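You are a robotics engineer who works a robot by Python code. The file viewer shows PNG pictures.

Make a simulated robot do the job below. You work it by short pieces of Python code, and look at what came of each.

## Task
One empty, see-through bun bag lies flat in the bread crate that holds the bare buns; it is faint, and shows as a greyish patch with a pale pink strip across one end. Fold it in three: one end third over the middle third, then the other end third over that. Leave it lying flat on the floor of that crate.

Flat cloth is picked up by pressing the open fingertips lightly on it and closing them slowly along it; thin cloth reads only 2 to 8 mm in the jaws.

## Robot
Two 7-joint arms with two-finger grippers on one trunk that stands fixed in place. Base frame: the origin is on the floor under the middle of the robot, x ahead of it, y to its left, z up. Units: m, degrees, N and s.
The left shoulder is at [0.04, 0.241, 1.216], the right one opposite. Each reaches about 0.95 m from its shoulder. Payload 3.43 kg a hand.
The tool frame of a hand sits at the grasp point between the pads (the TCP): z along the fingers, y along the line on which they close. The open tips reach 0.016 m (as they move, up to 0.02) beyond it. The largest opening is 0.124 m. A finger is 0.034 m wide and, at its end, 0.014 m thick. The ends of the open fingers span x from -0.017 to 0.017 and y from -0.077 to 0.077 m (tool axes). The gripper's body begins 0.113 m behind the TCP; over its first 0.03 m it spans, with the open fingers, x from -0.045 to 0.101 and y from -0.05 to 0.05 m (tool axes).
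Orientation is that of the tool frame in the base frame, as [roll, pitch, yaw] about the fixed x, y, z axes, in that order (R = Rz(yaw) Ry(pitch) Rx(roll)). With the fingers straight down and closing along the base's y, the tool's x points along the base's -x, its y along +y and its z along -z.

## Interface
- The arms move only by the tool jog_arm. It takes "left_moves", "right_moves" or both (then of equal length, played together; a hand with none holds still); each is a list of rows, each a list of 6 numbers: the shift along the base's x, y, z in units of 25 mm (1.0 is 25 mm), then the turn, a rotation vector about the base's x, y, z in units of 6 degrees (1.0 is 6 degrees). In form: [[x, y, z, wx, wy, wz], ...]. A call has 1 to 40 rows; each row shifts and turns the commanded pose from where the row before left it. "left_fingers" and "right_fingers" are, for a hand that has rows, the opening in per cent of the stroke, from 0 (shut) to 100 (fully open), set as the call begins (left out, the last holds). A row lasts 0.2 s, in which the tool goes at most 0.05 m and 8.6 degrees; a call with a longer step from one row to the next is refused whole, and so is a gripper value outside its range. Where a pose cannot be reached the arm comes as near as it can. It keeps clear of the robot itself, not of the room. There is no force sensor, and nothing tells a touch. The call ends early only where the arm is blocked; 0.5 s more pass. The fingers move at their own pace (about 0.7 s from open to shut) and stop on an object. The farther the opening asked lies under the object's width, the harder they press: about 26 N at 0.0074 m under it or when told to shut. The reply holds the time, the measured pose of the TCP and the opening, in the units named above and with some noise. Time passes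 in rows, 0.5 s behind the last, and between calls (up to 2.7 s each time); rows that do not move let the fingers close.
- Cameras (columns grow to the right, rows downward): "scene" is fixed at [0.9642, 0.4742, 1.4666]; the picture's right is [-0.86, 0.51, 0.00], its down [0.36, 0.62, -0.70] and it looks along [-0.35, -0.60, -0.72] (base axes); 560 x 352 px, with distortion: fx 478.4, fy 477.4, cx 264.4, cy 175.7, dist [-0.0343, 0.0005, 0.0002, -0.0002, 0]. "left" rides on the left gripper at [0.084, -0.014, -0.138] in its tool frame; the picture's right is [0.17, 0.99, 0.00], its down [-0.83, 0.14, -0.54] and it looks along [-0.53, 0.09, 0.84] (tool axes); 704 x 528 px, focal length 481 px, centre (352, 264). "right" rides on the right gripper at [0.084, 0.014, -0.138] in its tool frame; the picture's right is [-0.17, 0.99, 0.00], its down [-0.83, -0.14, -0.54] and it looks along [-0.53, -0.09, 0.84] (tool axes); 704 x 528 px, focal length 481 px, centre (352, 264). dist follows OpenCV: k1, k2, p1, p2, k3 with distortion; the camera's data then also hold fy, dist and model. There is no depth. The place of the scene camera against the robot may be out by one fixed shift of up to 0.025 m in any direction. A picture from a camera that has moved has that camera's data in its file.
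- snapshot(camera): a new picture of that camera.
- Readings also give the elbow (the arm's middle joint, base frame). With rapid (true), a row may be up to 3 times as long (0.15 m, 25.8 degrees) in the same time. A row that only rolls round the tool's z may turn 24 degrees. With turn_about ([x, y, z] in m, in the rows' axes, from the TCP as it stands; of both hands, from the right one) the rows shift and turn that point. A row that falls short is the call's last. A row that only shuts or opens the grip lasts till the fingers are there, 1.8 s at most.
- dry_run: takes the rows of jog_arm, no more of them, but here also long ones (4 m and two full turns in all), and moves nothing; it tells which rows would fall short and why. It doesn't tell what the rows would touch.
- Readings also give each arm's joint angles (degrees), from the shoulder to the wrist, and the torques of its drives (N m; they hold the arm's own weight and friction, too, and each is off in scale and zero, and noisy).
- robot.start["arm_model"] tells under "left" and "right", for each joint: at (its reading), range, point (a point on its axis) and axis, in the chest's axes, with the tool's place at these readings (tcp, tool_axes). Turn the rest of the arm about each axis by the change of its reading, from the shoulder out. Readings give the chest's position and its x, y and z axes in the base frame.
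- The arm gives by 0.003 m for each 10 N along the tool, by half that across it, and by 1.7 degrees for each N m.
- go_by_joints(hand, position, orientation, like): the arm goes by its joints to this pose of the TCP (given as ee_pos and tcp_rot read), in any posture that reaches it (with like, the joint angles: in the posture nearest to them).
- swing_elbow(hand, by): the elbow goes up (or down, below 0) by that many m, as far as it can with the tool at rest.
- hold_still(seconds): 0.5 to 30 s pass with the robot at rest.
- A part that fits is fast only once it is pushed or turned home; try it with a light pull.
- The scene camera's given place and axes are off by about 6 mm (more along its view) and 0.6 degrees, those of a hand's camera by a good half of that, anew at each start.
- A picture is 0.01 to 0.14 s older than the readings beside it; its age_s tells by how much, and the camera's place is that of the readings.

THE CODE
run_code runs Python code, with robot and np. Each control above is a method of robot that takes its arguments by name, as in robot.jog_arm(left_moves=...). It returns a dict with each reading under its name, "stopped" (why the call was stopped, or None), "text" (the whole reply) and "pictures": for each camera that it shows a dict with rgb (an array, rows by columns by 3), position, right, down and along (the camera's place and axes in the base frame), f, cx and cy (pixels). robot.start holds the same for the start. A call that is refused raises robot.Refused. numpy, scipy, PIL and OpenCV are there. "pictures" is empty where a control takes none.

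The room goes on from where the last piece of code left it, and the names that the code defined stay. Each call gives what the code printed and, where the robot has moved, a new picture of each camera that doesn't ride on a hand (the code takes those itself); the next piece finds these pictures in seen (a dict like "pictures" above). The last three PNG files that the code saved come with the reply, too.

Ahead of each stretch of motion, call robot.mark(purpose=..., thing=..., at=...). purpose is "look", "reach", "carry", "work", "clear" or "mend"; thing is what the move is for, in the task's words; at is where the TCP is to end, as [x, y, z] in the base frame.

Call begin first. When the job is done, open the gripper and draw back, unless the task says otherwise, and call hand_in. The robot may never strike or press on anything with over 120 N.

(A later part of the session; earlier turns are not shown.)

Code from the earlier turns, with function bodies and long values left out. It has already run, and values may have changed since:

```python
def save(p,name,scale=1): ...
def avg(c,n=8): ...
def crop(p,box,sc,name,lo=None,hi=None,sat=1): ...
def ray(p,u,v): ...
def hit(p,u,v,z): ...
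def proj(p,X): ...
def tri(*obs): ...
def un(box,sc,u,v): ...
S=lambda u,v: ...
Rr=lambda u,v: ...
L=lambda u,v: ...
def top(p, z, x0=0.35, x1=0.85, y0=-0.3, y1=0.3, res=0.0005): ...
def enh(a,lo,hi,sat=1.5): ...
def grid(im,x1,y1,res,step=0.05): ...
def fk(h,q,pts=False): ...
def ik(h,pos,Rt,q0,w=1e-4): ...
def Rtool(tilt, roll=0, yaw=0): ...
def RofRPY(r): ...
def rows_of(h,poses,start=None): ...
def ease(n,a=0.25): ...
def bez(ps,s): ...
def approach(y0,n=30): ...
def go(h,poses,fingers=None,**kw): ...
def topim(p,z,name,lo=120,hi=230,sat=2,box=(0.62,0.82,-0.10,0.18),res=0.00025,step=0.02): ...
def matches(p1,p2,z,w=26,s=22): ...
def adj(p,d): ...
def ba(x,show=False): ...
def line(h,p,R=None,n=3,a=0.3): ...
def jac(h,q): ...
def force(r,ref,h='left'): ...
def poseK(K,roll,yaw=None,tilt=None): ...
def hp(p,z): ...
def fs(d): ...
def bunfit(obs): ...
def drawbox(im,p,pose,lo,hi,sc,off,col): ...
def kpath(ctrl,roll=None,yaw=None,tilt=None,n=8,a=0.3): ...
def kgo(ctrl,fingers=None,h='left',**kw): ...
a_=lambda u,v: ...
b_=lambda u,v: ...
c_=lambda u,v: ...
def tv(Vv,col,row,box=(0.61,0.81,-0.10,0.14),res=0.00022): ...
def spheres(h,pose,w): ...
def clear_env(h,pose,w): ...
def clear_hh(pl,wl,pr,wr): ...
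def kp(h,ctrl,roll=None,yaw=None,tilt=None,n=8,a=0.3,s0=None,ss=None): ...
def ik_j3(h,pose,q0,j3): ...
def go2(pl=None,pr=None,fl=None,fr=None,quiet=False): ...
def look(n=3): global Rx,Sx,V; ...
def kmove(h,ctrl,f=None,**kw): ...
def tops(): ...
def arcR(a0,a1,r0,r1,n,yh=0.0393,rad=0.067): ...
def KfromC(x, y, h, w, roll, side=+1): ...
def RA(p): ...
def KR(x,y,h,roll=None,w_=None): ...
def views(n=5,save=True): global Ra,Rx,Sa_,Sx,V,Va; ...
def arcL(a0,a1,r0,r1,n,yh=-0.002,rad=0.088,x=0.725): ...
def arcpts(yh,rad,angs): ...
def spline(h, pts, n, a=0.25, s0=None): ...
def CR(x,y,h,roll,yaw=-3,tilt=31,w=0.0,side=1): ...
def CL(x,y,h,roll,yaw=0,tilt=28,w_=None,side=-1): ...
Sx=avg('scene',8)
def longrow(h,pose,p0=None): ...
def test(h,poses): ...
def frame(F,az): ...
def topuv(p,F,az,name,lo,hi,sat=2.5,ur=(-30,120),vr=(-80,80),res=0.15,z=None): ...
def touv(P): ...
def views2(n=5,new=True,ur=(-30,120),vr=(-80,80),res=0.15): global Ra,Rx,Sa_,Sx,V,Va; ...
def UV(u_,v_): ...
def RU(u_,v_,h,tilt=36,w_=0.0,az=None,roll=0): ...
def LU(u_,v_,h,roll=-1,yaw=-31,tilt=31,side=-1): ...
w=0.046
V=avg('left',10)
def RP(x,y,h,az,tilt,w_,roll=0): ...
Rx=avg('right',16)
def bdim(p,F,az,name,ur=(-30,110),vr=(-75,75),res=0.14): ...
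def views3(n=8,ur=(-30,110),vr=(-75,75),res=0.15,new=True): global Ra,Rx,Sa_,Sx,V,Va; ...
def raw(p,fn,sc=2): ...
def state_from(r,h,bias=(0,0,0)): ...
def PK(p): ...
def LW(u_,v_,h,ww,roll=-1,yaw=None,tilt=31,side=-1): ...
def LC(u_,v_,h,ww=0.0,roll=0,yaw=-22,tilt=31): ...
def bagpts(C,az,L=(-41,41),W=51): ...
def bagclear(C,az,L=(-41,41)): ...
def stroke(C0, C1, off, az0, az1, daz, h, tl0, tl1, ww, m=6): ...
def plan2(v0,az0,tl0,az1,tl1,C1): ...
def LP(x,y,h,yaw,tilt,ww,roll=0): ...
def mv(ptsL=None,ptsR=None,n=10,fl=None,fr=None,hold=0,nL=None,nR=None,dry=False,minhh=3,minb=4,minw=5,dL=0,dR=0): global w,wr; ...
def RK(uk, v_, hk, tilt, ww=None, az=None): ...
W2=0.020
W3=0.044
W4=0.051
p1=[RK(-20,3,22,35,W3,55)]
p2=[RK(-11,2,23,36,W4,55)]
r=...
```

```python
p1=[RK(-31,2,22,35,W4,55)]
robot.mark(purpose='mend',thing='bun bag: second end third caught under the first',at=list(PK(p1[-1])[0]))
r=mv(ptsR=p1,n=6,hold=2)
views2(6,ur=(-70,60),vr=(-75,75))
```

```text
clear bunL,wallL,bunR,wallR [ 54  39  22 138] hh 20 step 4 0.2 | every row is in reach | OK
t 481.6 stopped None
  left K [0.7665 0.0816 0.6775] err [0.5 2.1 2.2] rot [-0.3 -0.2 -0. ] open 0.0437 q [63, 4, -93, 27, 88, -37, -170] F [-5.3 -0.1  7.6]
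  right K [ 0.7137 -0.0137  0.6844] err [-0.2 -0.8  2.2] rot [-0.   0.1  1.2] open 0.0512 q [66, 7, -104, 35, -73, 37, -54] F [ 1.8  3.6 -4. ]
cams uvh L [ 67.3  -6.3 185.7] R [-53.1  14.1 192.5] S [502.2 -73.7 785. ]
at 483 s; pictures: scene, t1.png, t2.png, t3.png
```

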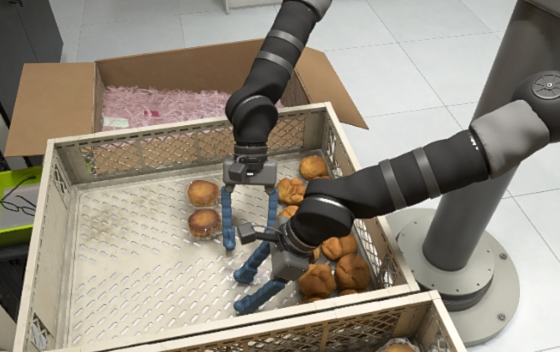

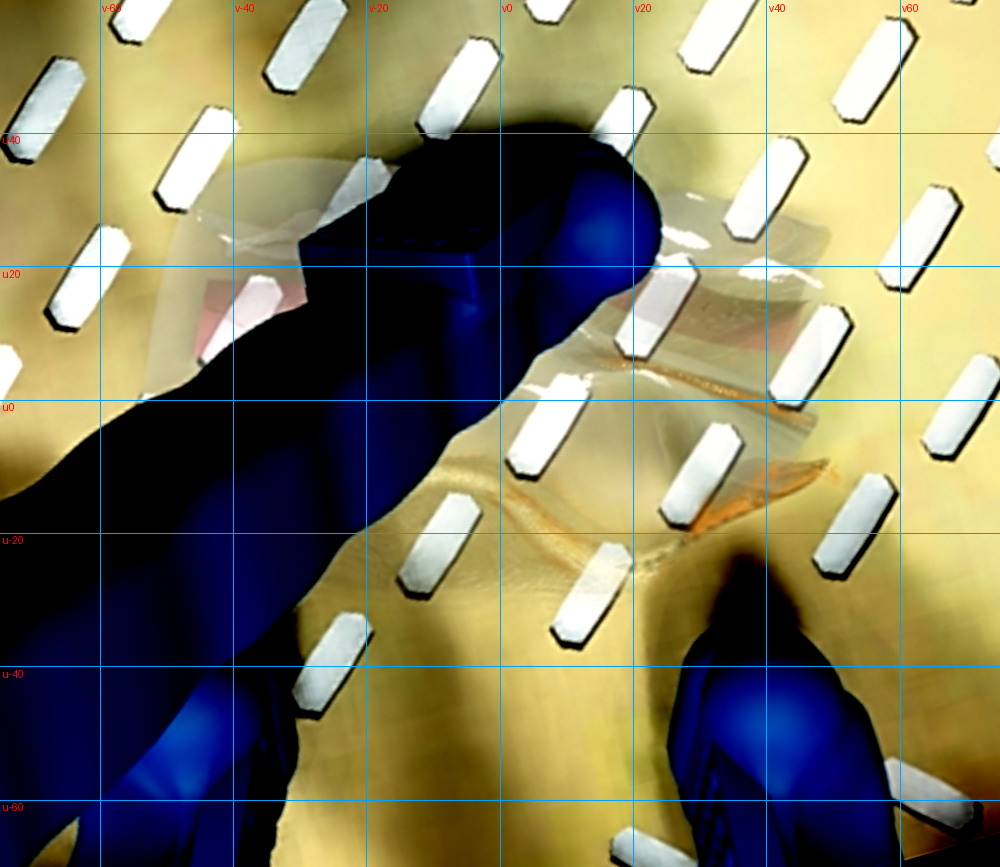

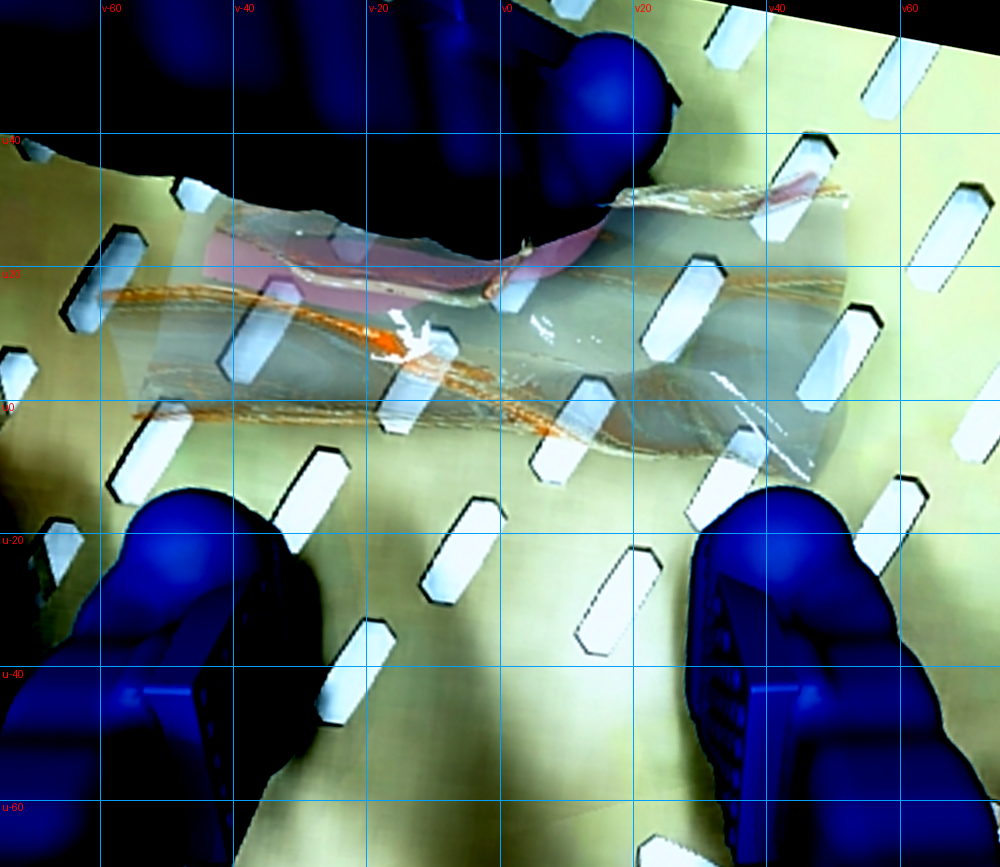

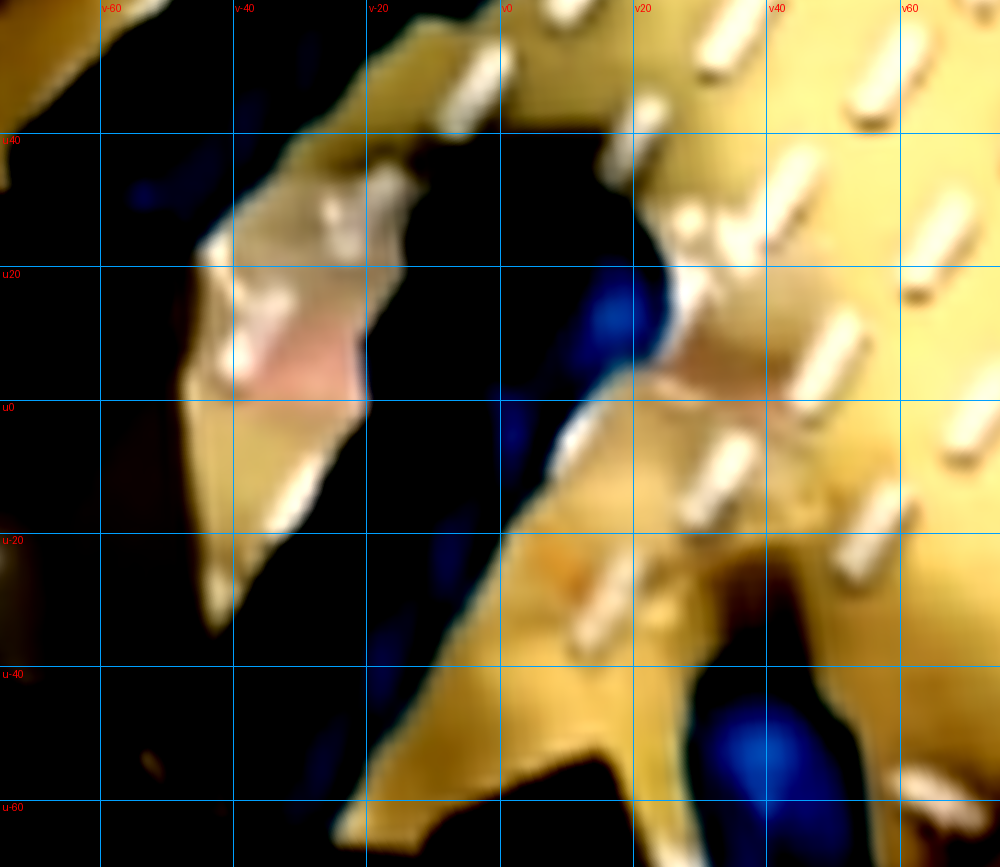

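```python
crop(Rx,(170,20,530,230),4,'a.png',110,255,1.5)
crop(V,(350,120,650,440),3.5,'b.png',100,240,1.5)
views3(new=False,ur=(-50,50),vr=(-75,75),res=0.11)
crop(Rx,(170,20,530,230),4,'a.png',110,255,1.5)
crop(V,(400,130,620,330),5.5,'b.png',120,240,1.5)
crop(Sx,(200,220,290,300),11,'c.png',100,235,1.2)
```

```text
cams uvh L [ 67.3  -6.3 185.7] R [-53.1  14.1 192.5] S [502.2 -73.7 785. ]
at 483 s; pictures: a.png, b.png, c.png
```

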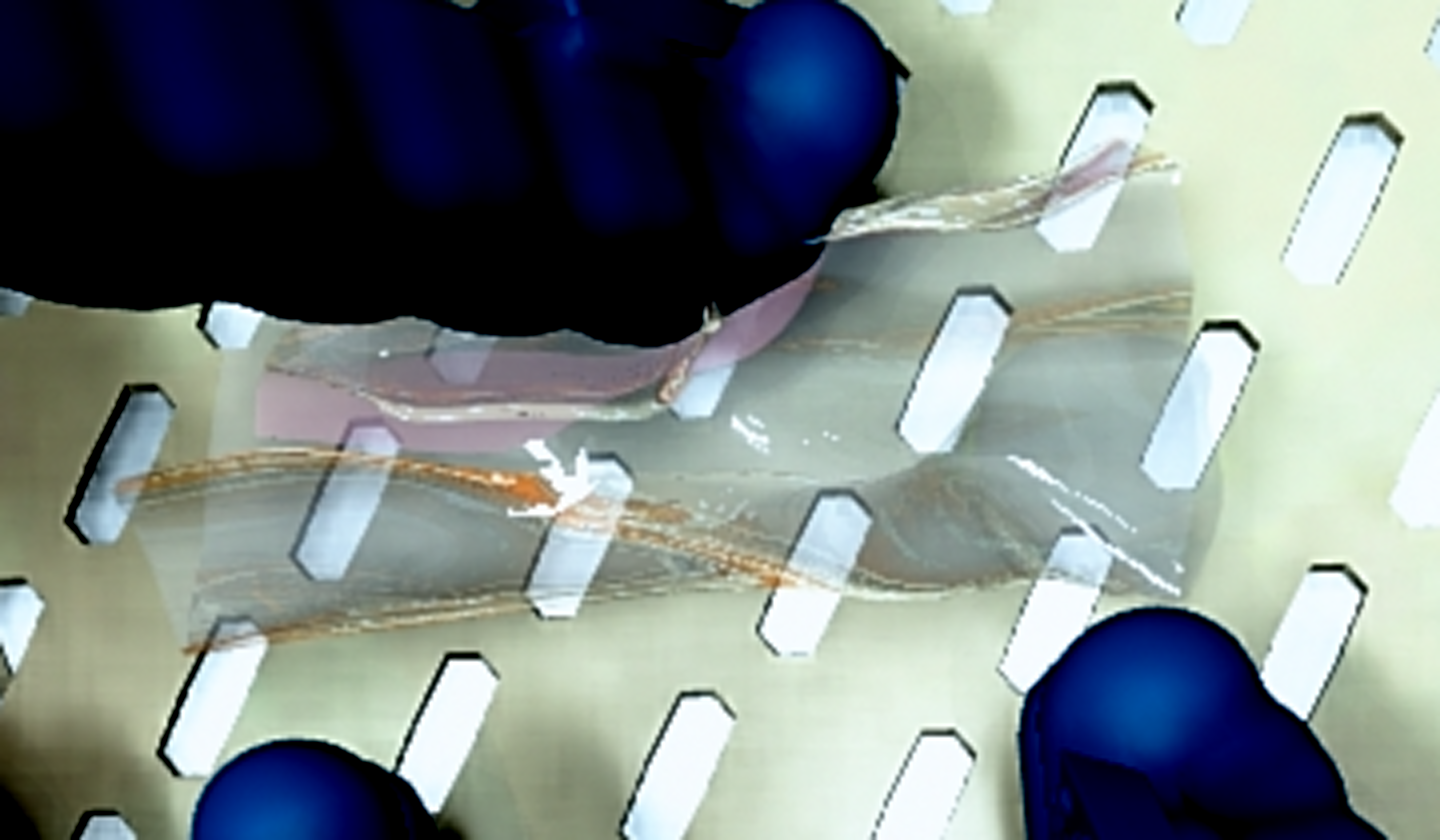

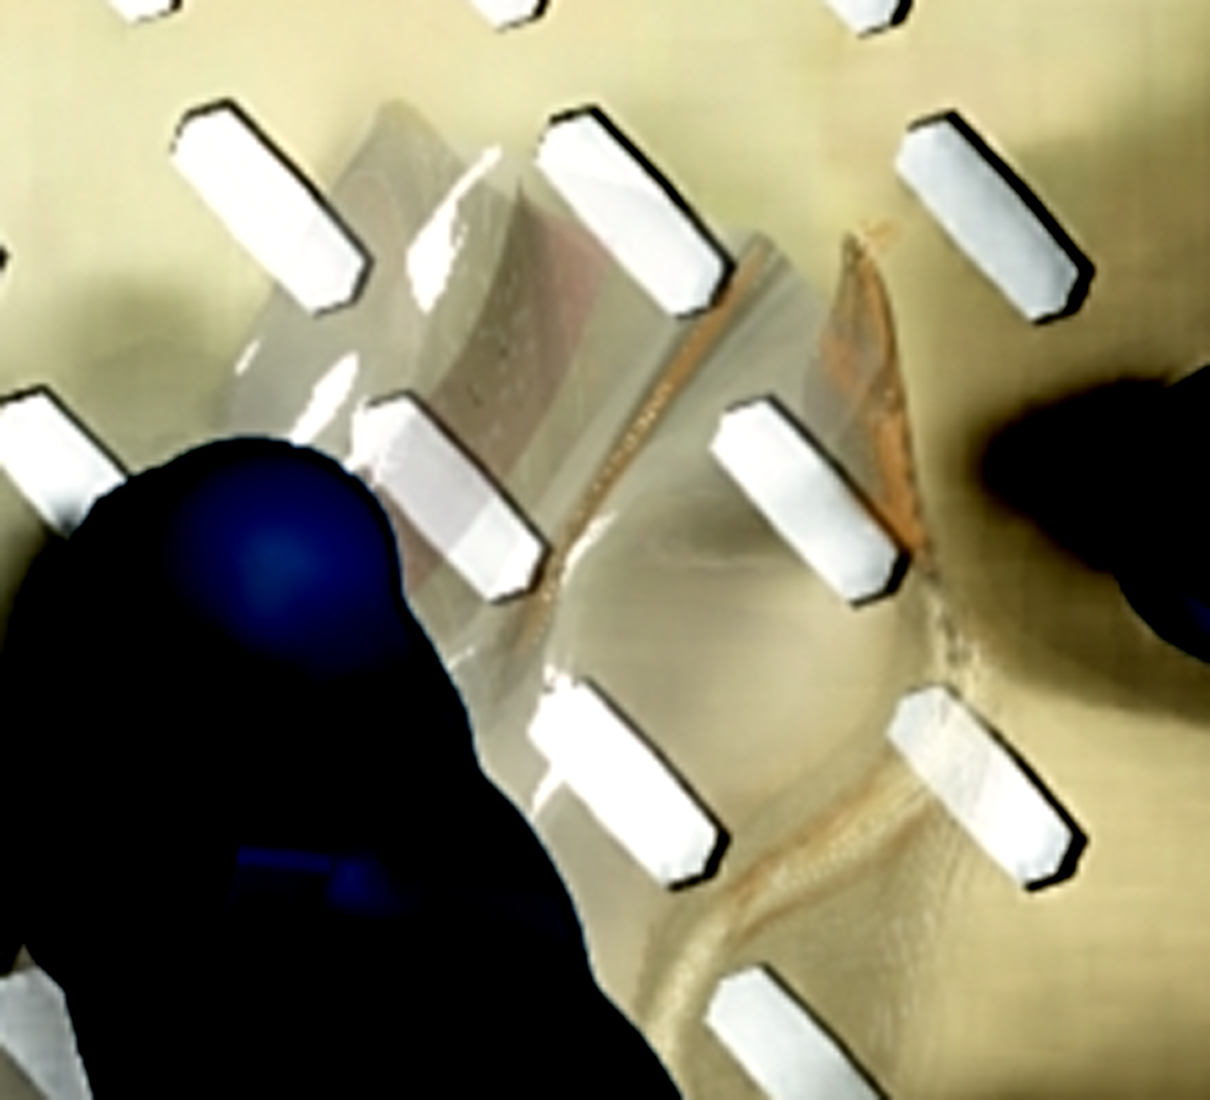

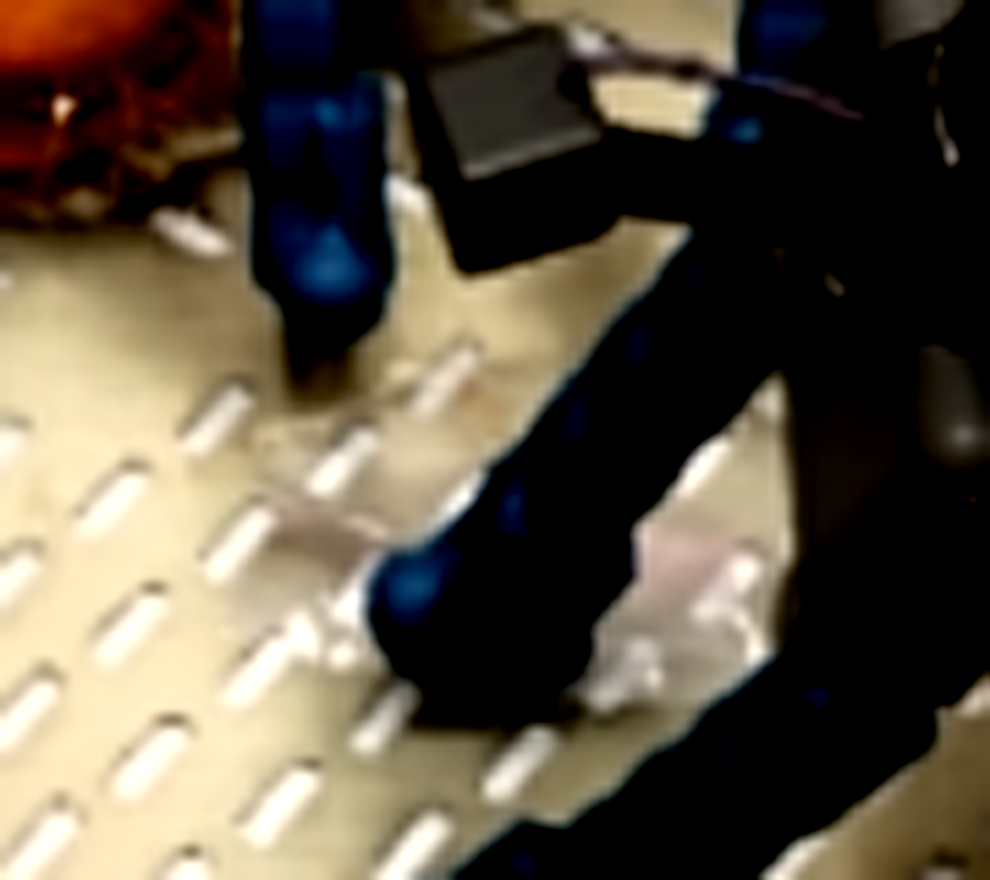

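```python
pl=[LW(32,-3,12,w,-2.5,-27,32),LW(42,0,28,w,-2.5,-27,32),LW(48,4,32,w,-2.5,-27,32)]
robot.mark(purpose='mend',thing='bun bag: first end third has risen',at=list(PK(pl[-1])[0]))
r=mv(ptsL=pl,n=7,hold=2)
views2(6,ur=(-50,60),vr=(-75,75),res=0.12)
```

```text
clear bunL,wallL,bunR,wallR [ 55  25  22 138] hh 38 step 7 0.0 | every row is in reach | OK
t 484.8 stopped None
  left K [0.7816 0.0907 0.7047] err [0.3 0.9 0.9] rot [ 0.  -0.4  0.2] open 0.0437 q [65, 5, -92, 28, 89, -40, -170] F [-4.6  0.3  2.2]
  right K [ 0.7137 -0.0138  0.6843] err [-0.2 -0.9  2.1] rot [-0.   0.1  1.2] open 0.0512 q [66, 7, -104, 35, -73, 37, -54] F [ 1.7  3.  -3.6]
cams uvh L [8.230e+01 2.000e-01 2.127e+02] R [-53.   14.2 192.3] S [502.2 -73.7 785. ]
at 485 s; pictures: scene, t1.png, t2.png, t3.png
```

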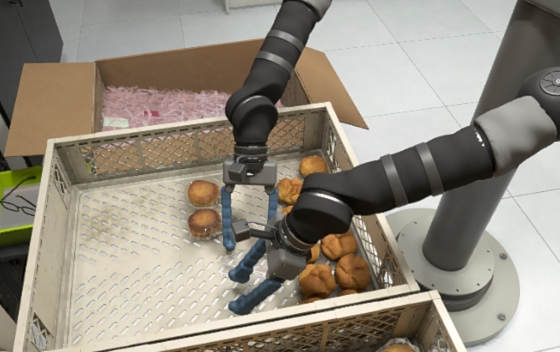

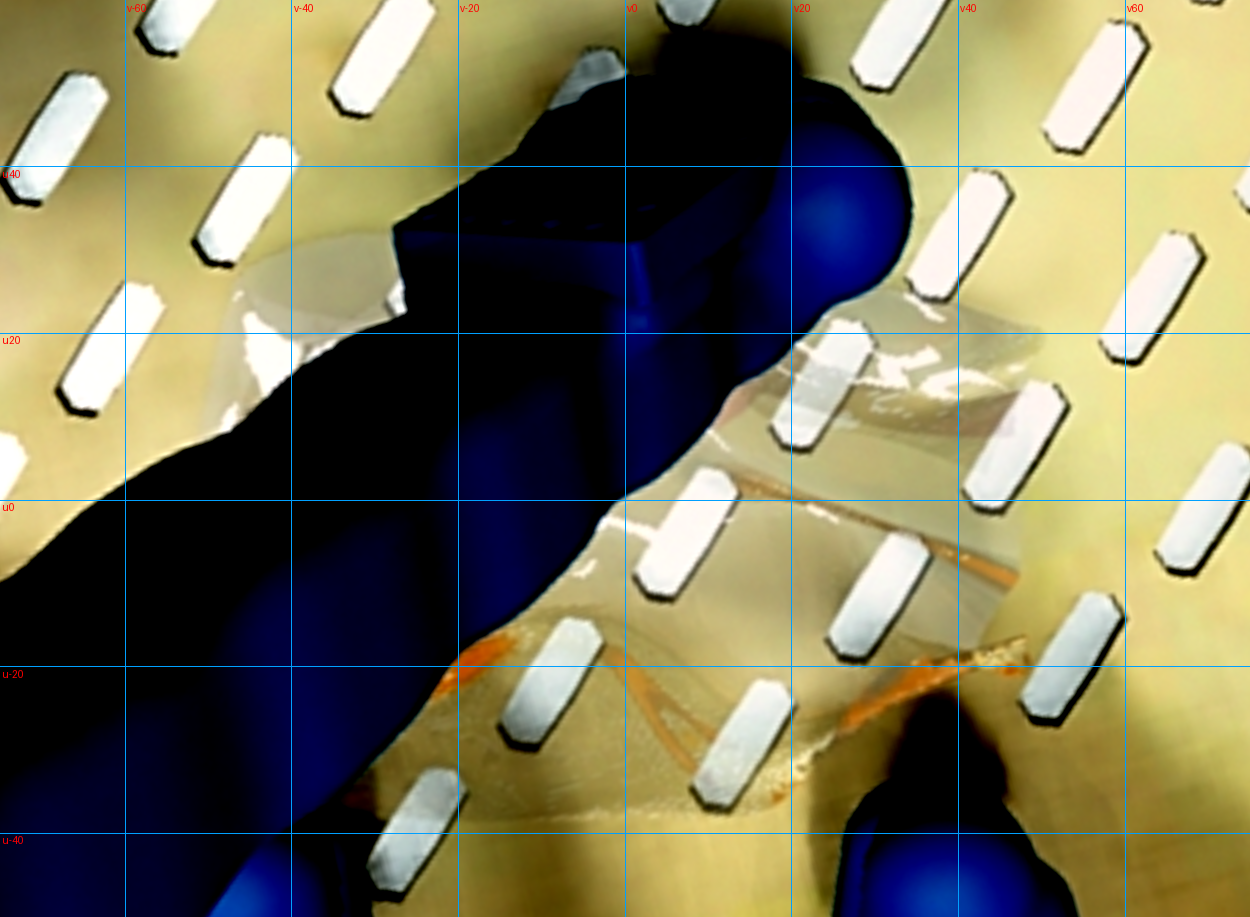

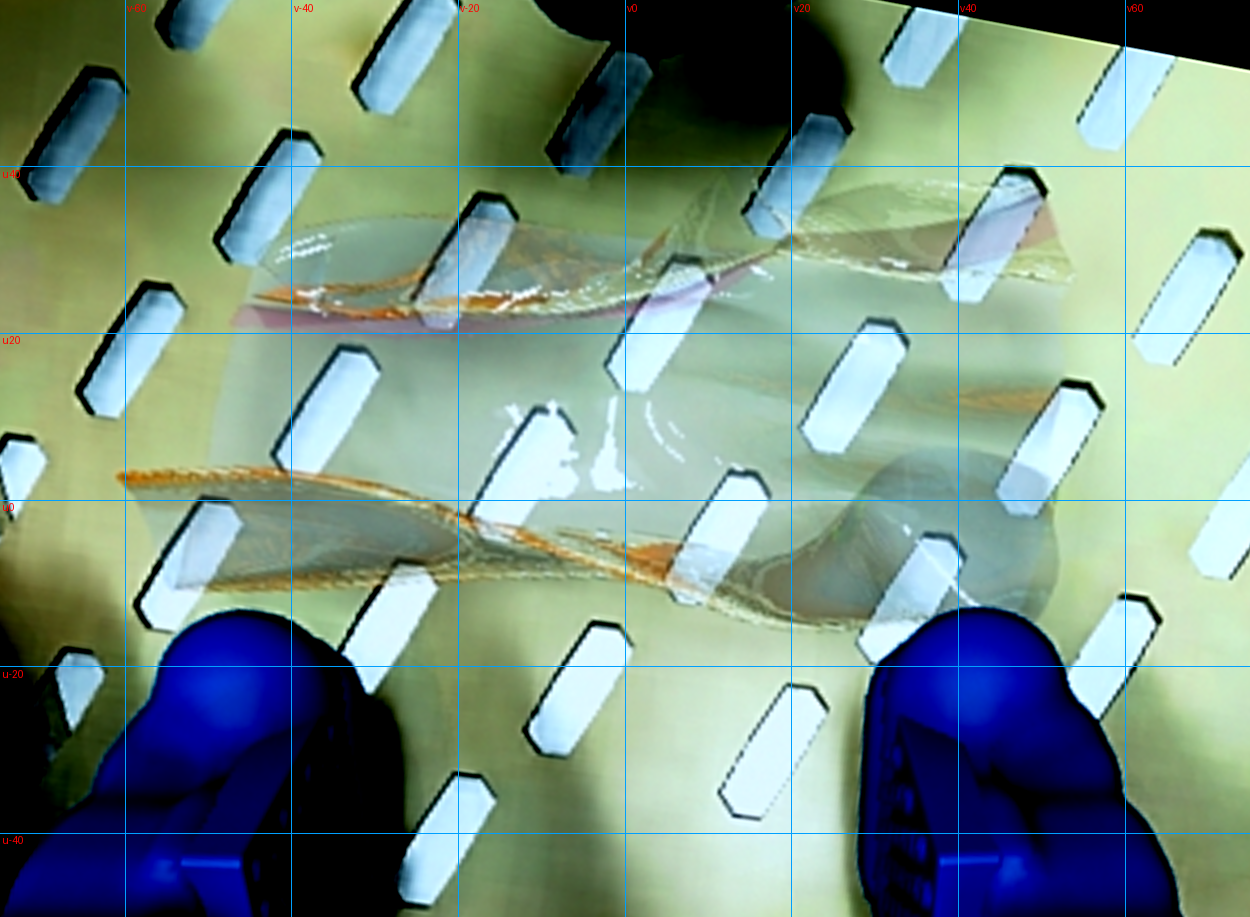

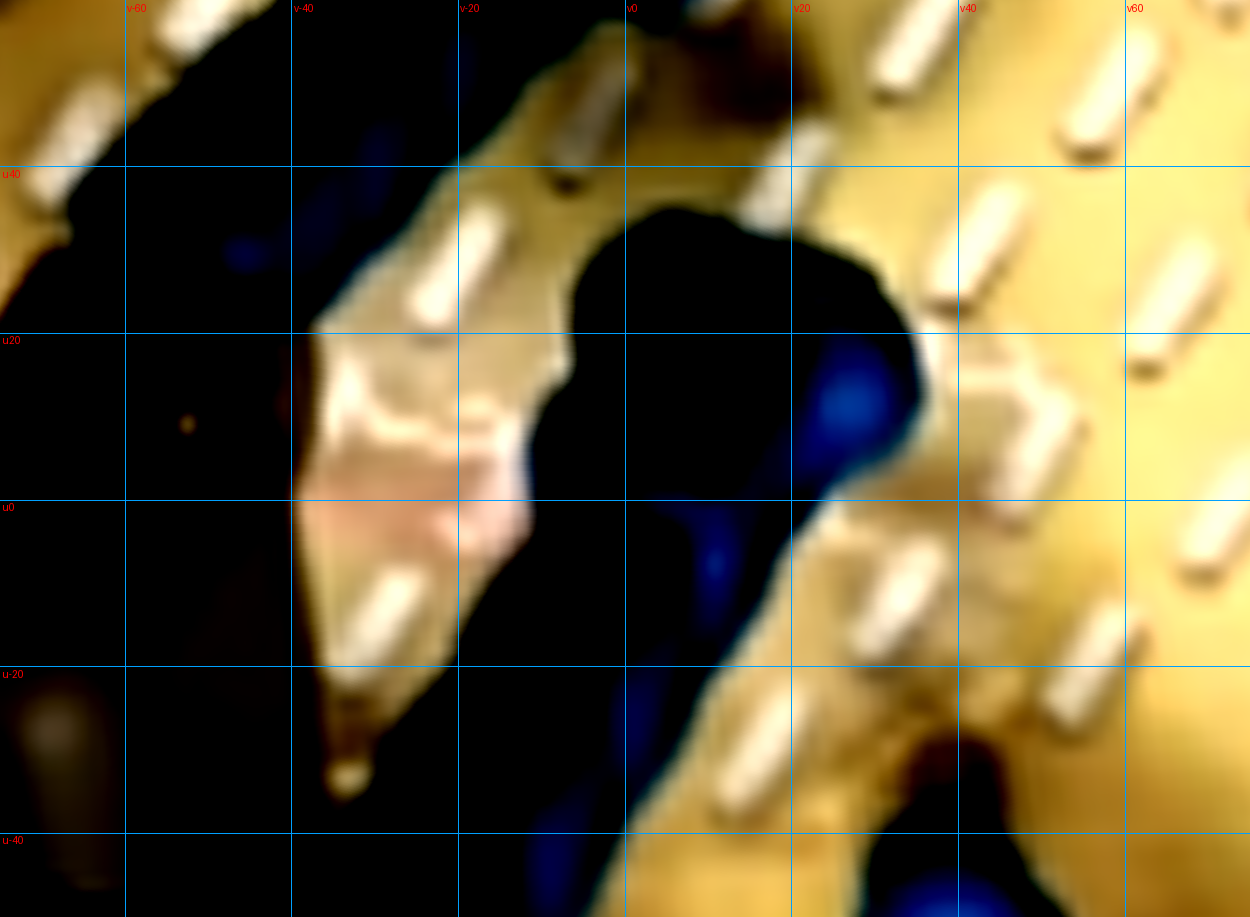

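```python
pl=[LC(52,-8,31,0,0,-27,32),LC(37,-14,26,0,0,-27,32),LC(31,-15,18,0,0,-27,32),LC(26,-15,9,0,0,-27,32),LC(24.5,-15,3.5,0,0,-27,32)]
pr=[RK(-42,2,30,34,W4,54)]
robot.mark(purpose='mend',thing='bun bag: press first end third flat again',at=list(PK(pl[-1])[0]))
r=mv(ptsL=pl,ptsR=pr,n=14,nR=5,fl=0,hold=1)
views2(6,ur=(-50,60),vr=(-75,75),res=0.12)
```

```text
clear bunL,wallL,bunR,wallR [ 38  25  19 138] hh 25 step 7 0.7 | every row is in reach | OK
t 487.9 stopped None
  left K [0.7396 0.0561 0.6751] err [0.4 1.2 3.9] rot [ 0.1 -0.3  0. ] open 0.0 q [64, 8, -99, 40, 82, -36, -155] F [-6.8  1.1 10.9]
  right K [ 0.7073 -0.0219  0.6907] err [-0.4  0.3  0.3] rot [-0.2 -0.1  0.9] open 0.0512 q [69, 10, -108, 43, -76, 34, -44] F [ 1.1  3.8 -3.3]
cams uvh L [ 39.  -15.  181.5] R [-62.6  12.8 199.8] S [502.2 -73.7 785. ]
at 488 s; pictures: scene, t1.png, t2.png, t3.png
```

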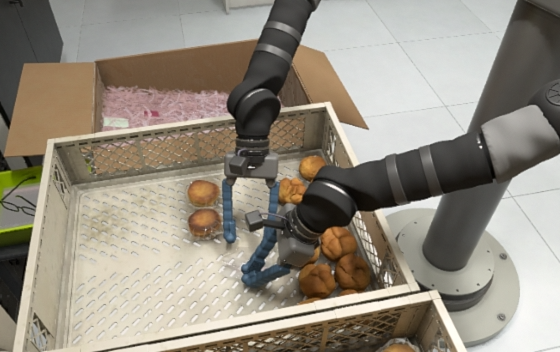

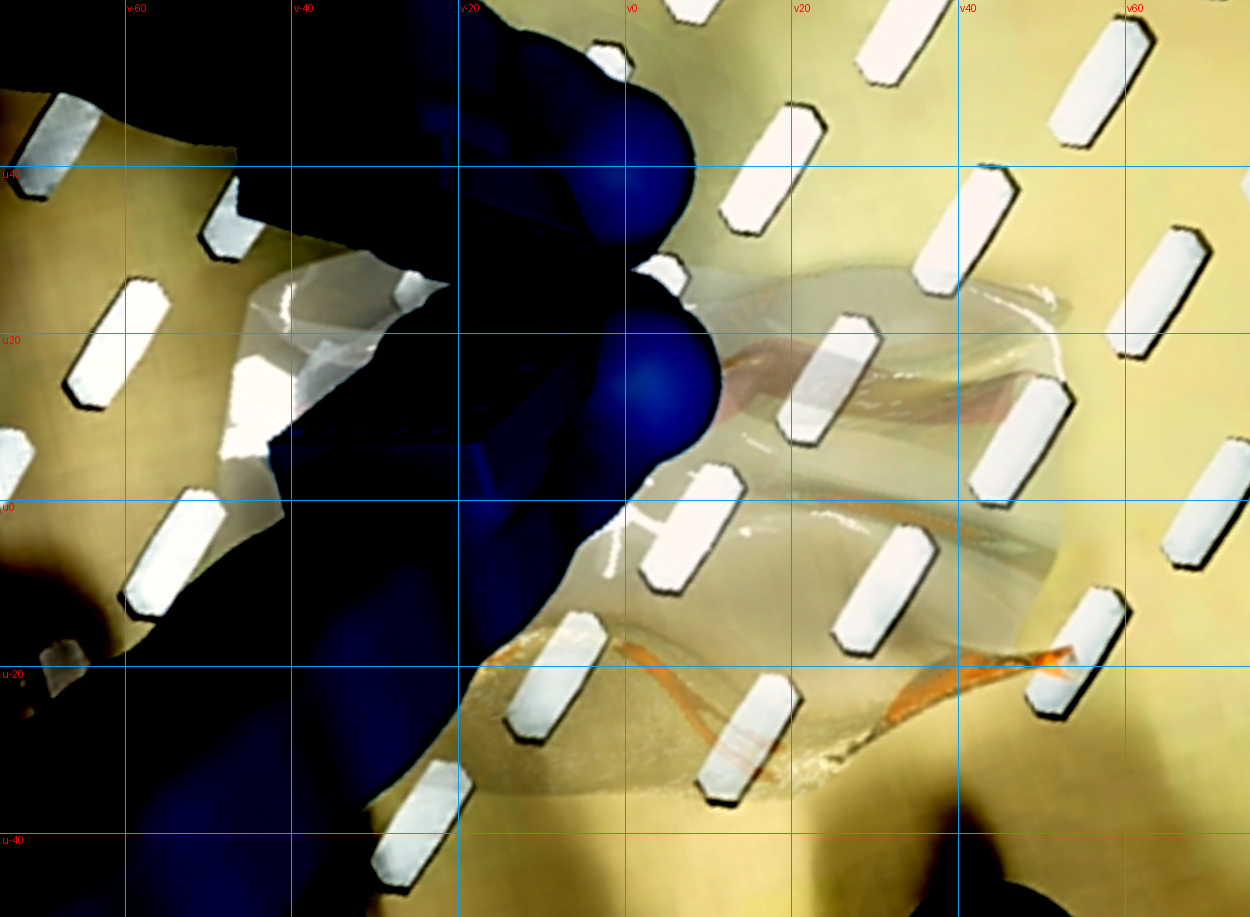

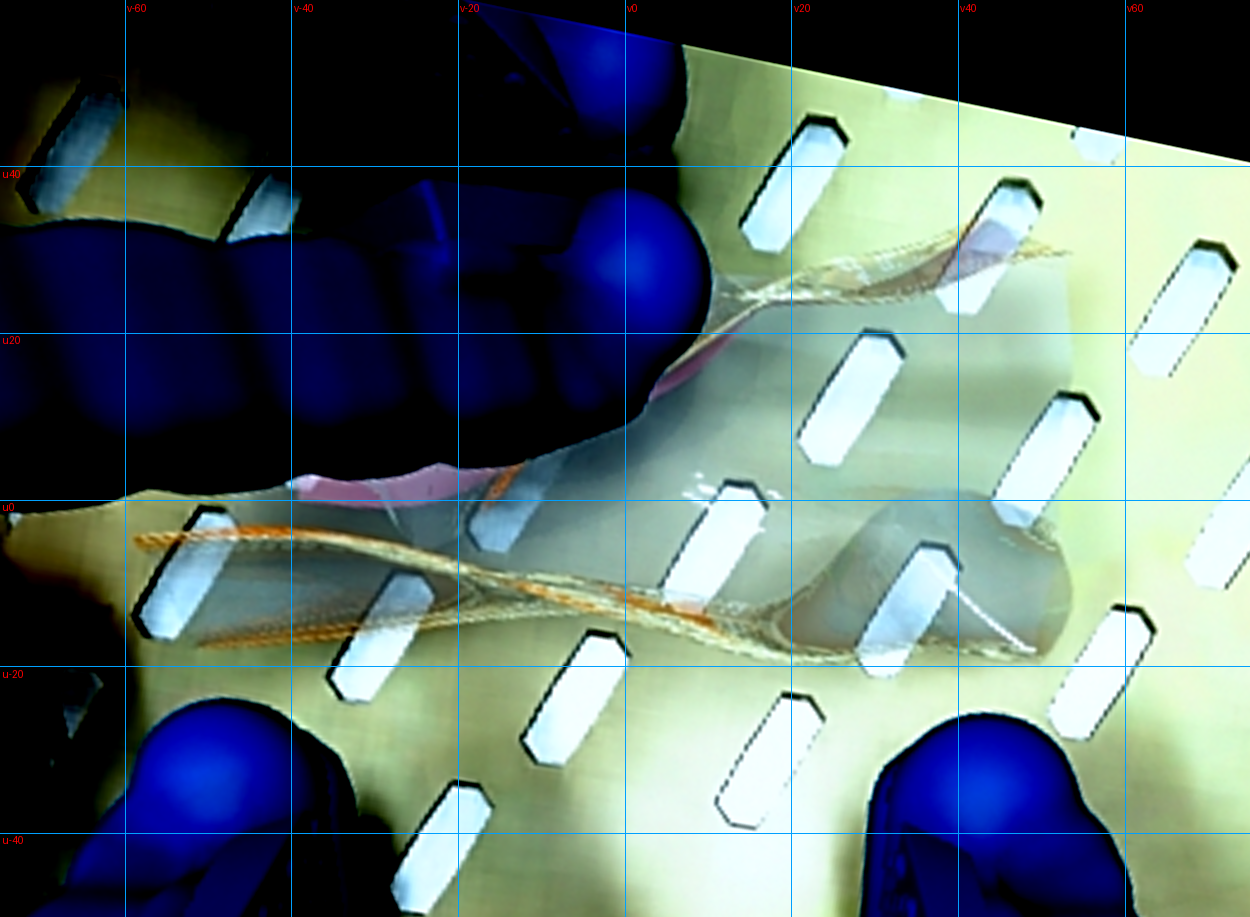

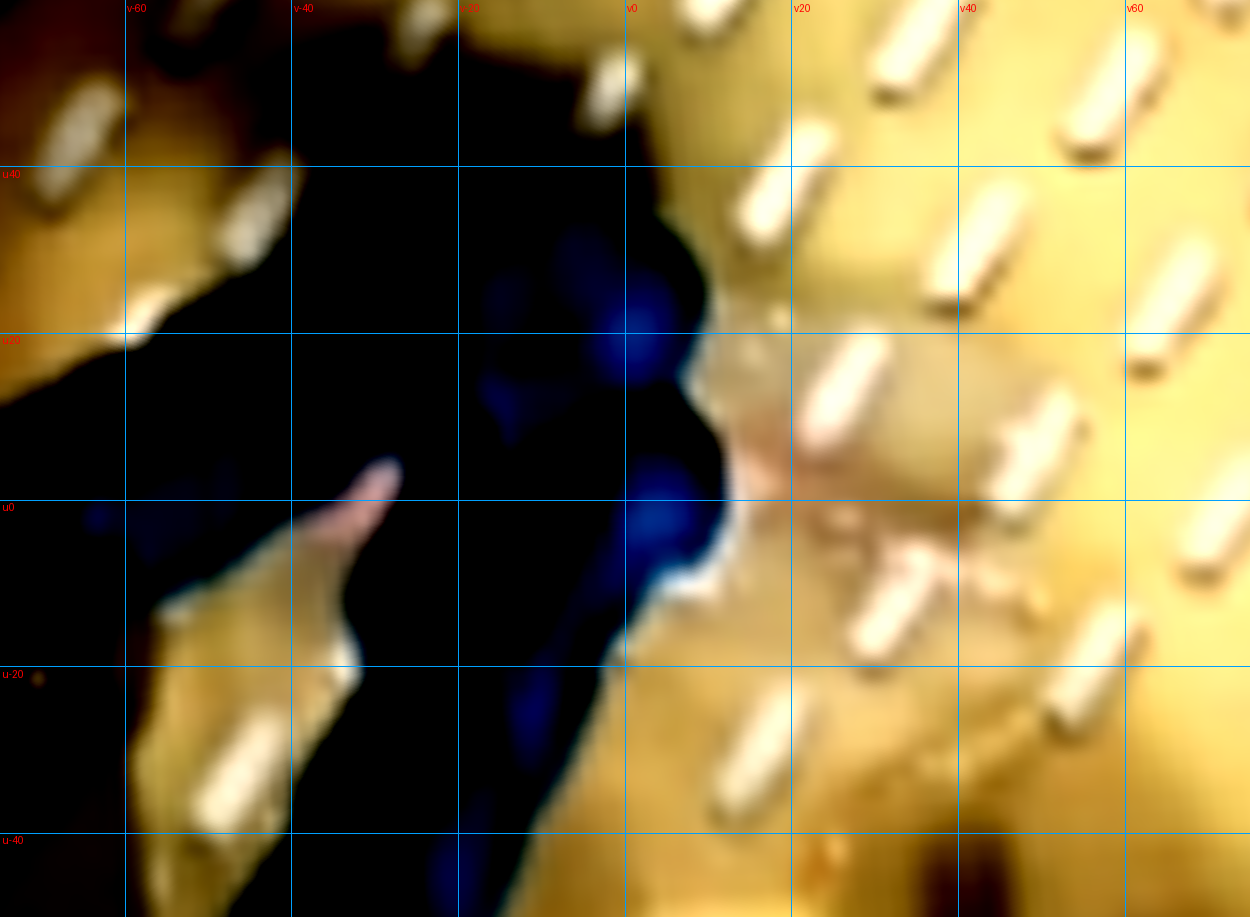

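```python
views3(10,ur=(-45,50),vr=(-65,65),res=0.11)
```

```text
cams uvh L [ 39.  -15.  181.5] R [-62.6  12.8 199.8] S [502.2 -73.7 785. ]
at 488 s; pictures: t1.png, t2.png, t3.png
```

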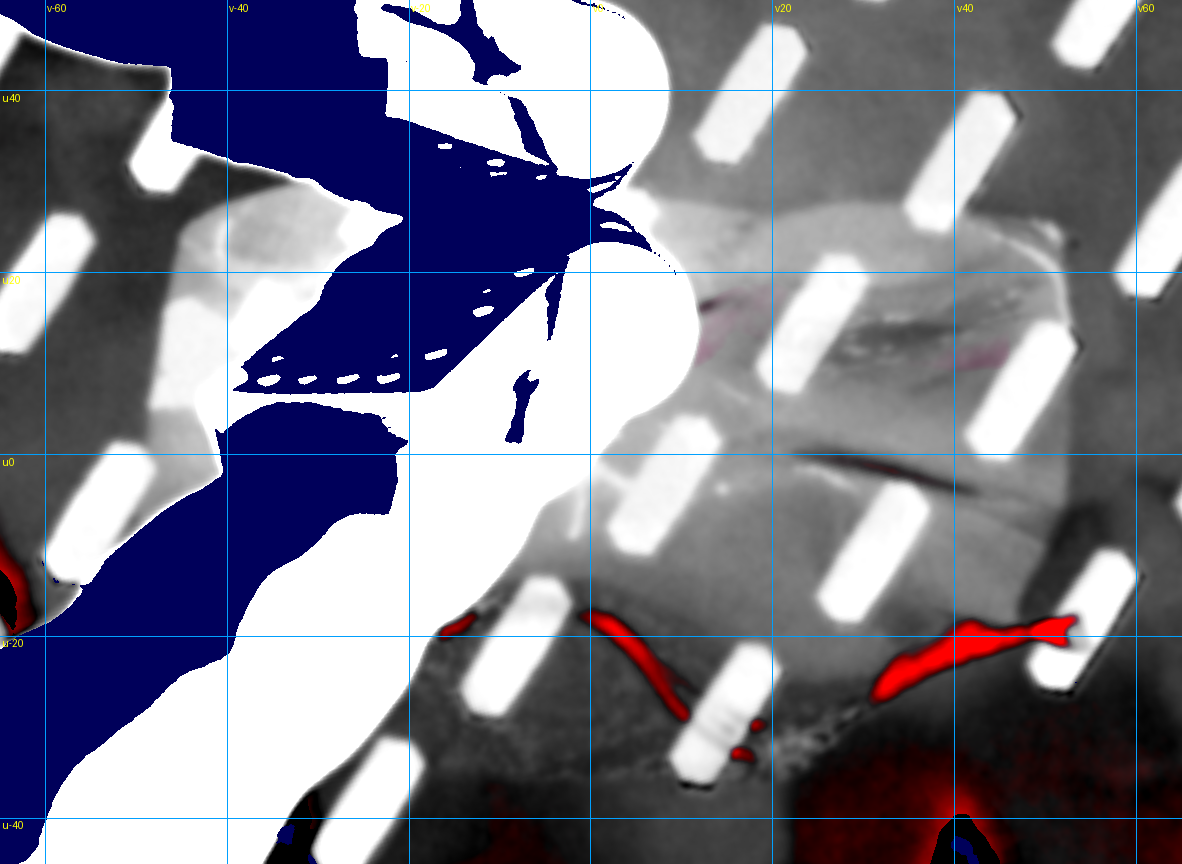

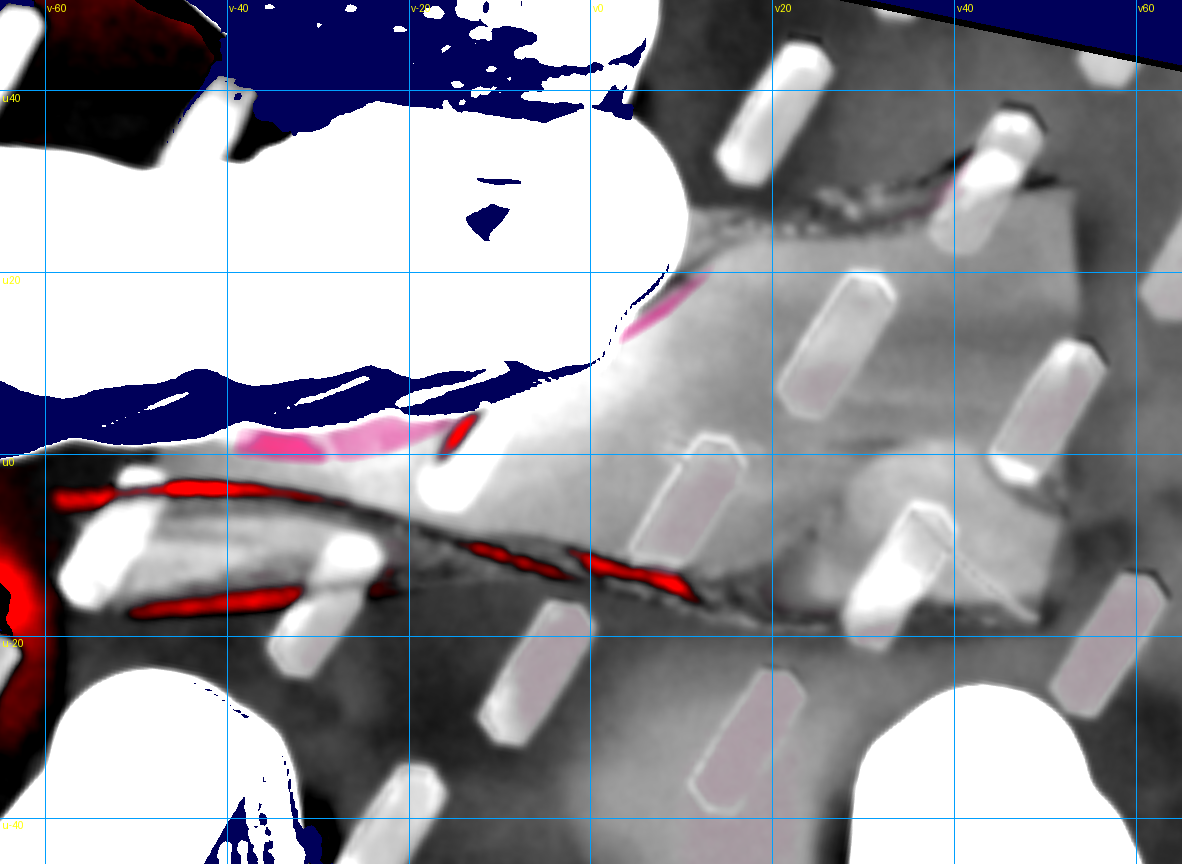

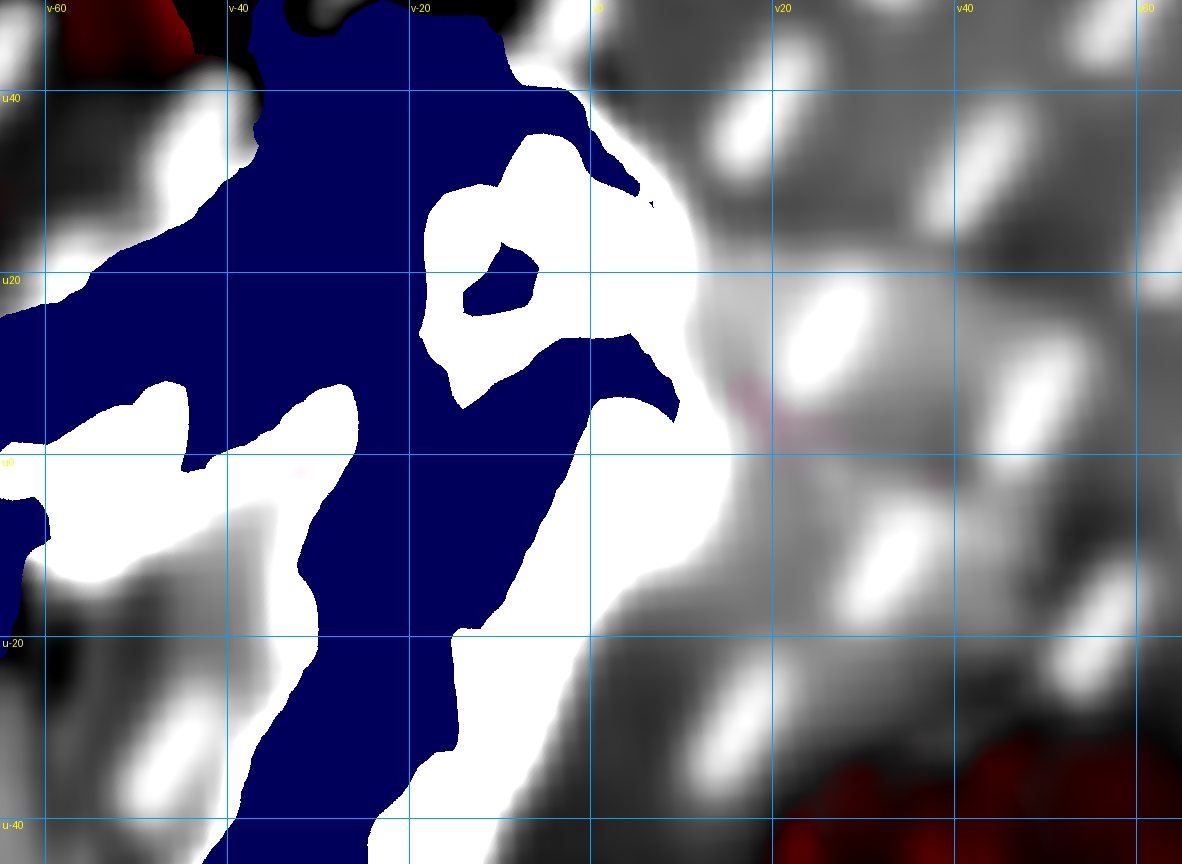

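```python
pl=[LC(26,-15,11,0,0,-27,32),LC(38,-6,24,0,0,-27,33),LC(42,14,29,0,0,-27,33),LC(38,26,28,0,0,-27,34),LC(33,27,21,0,0,-27,34),LC(25,27,12,0,0,-27,34),LC(20,27,3.5,0,0,-27,34)]
robot.mark(purpose='mend',thing='bun bag: press first end third flat again, far side',at=list(PK(pl[-1])[0]))
r=mv(ptsL=pl,n=18,hold=1)
views2(6,ur=(-50,60),vr=(-75,75),res=0.12)
```

```text
clear bunL,wallL,bunR,wallR [ 39  54  19 138] hh 26 step 7 0.7 | left hand would fall short: row 11, 16 (row 11: joint 7 at its end (1 is at the shoulder); short by 0.008 m and 1.0 degrees; no clear posture reaches the last pose from here) | NOT MOVED
cams uvh L [ 39.  -15.  181.5] R [-62.6  12.8 199.8] S [502.2 -73.7 785. ]
at 488 s; pictures: scene, t1.png, t2.png, t3.png
```

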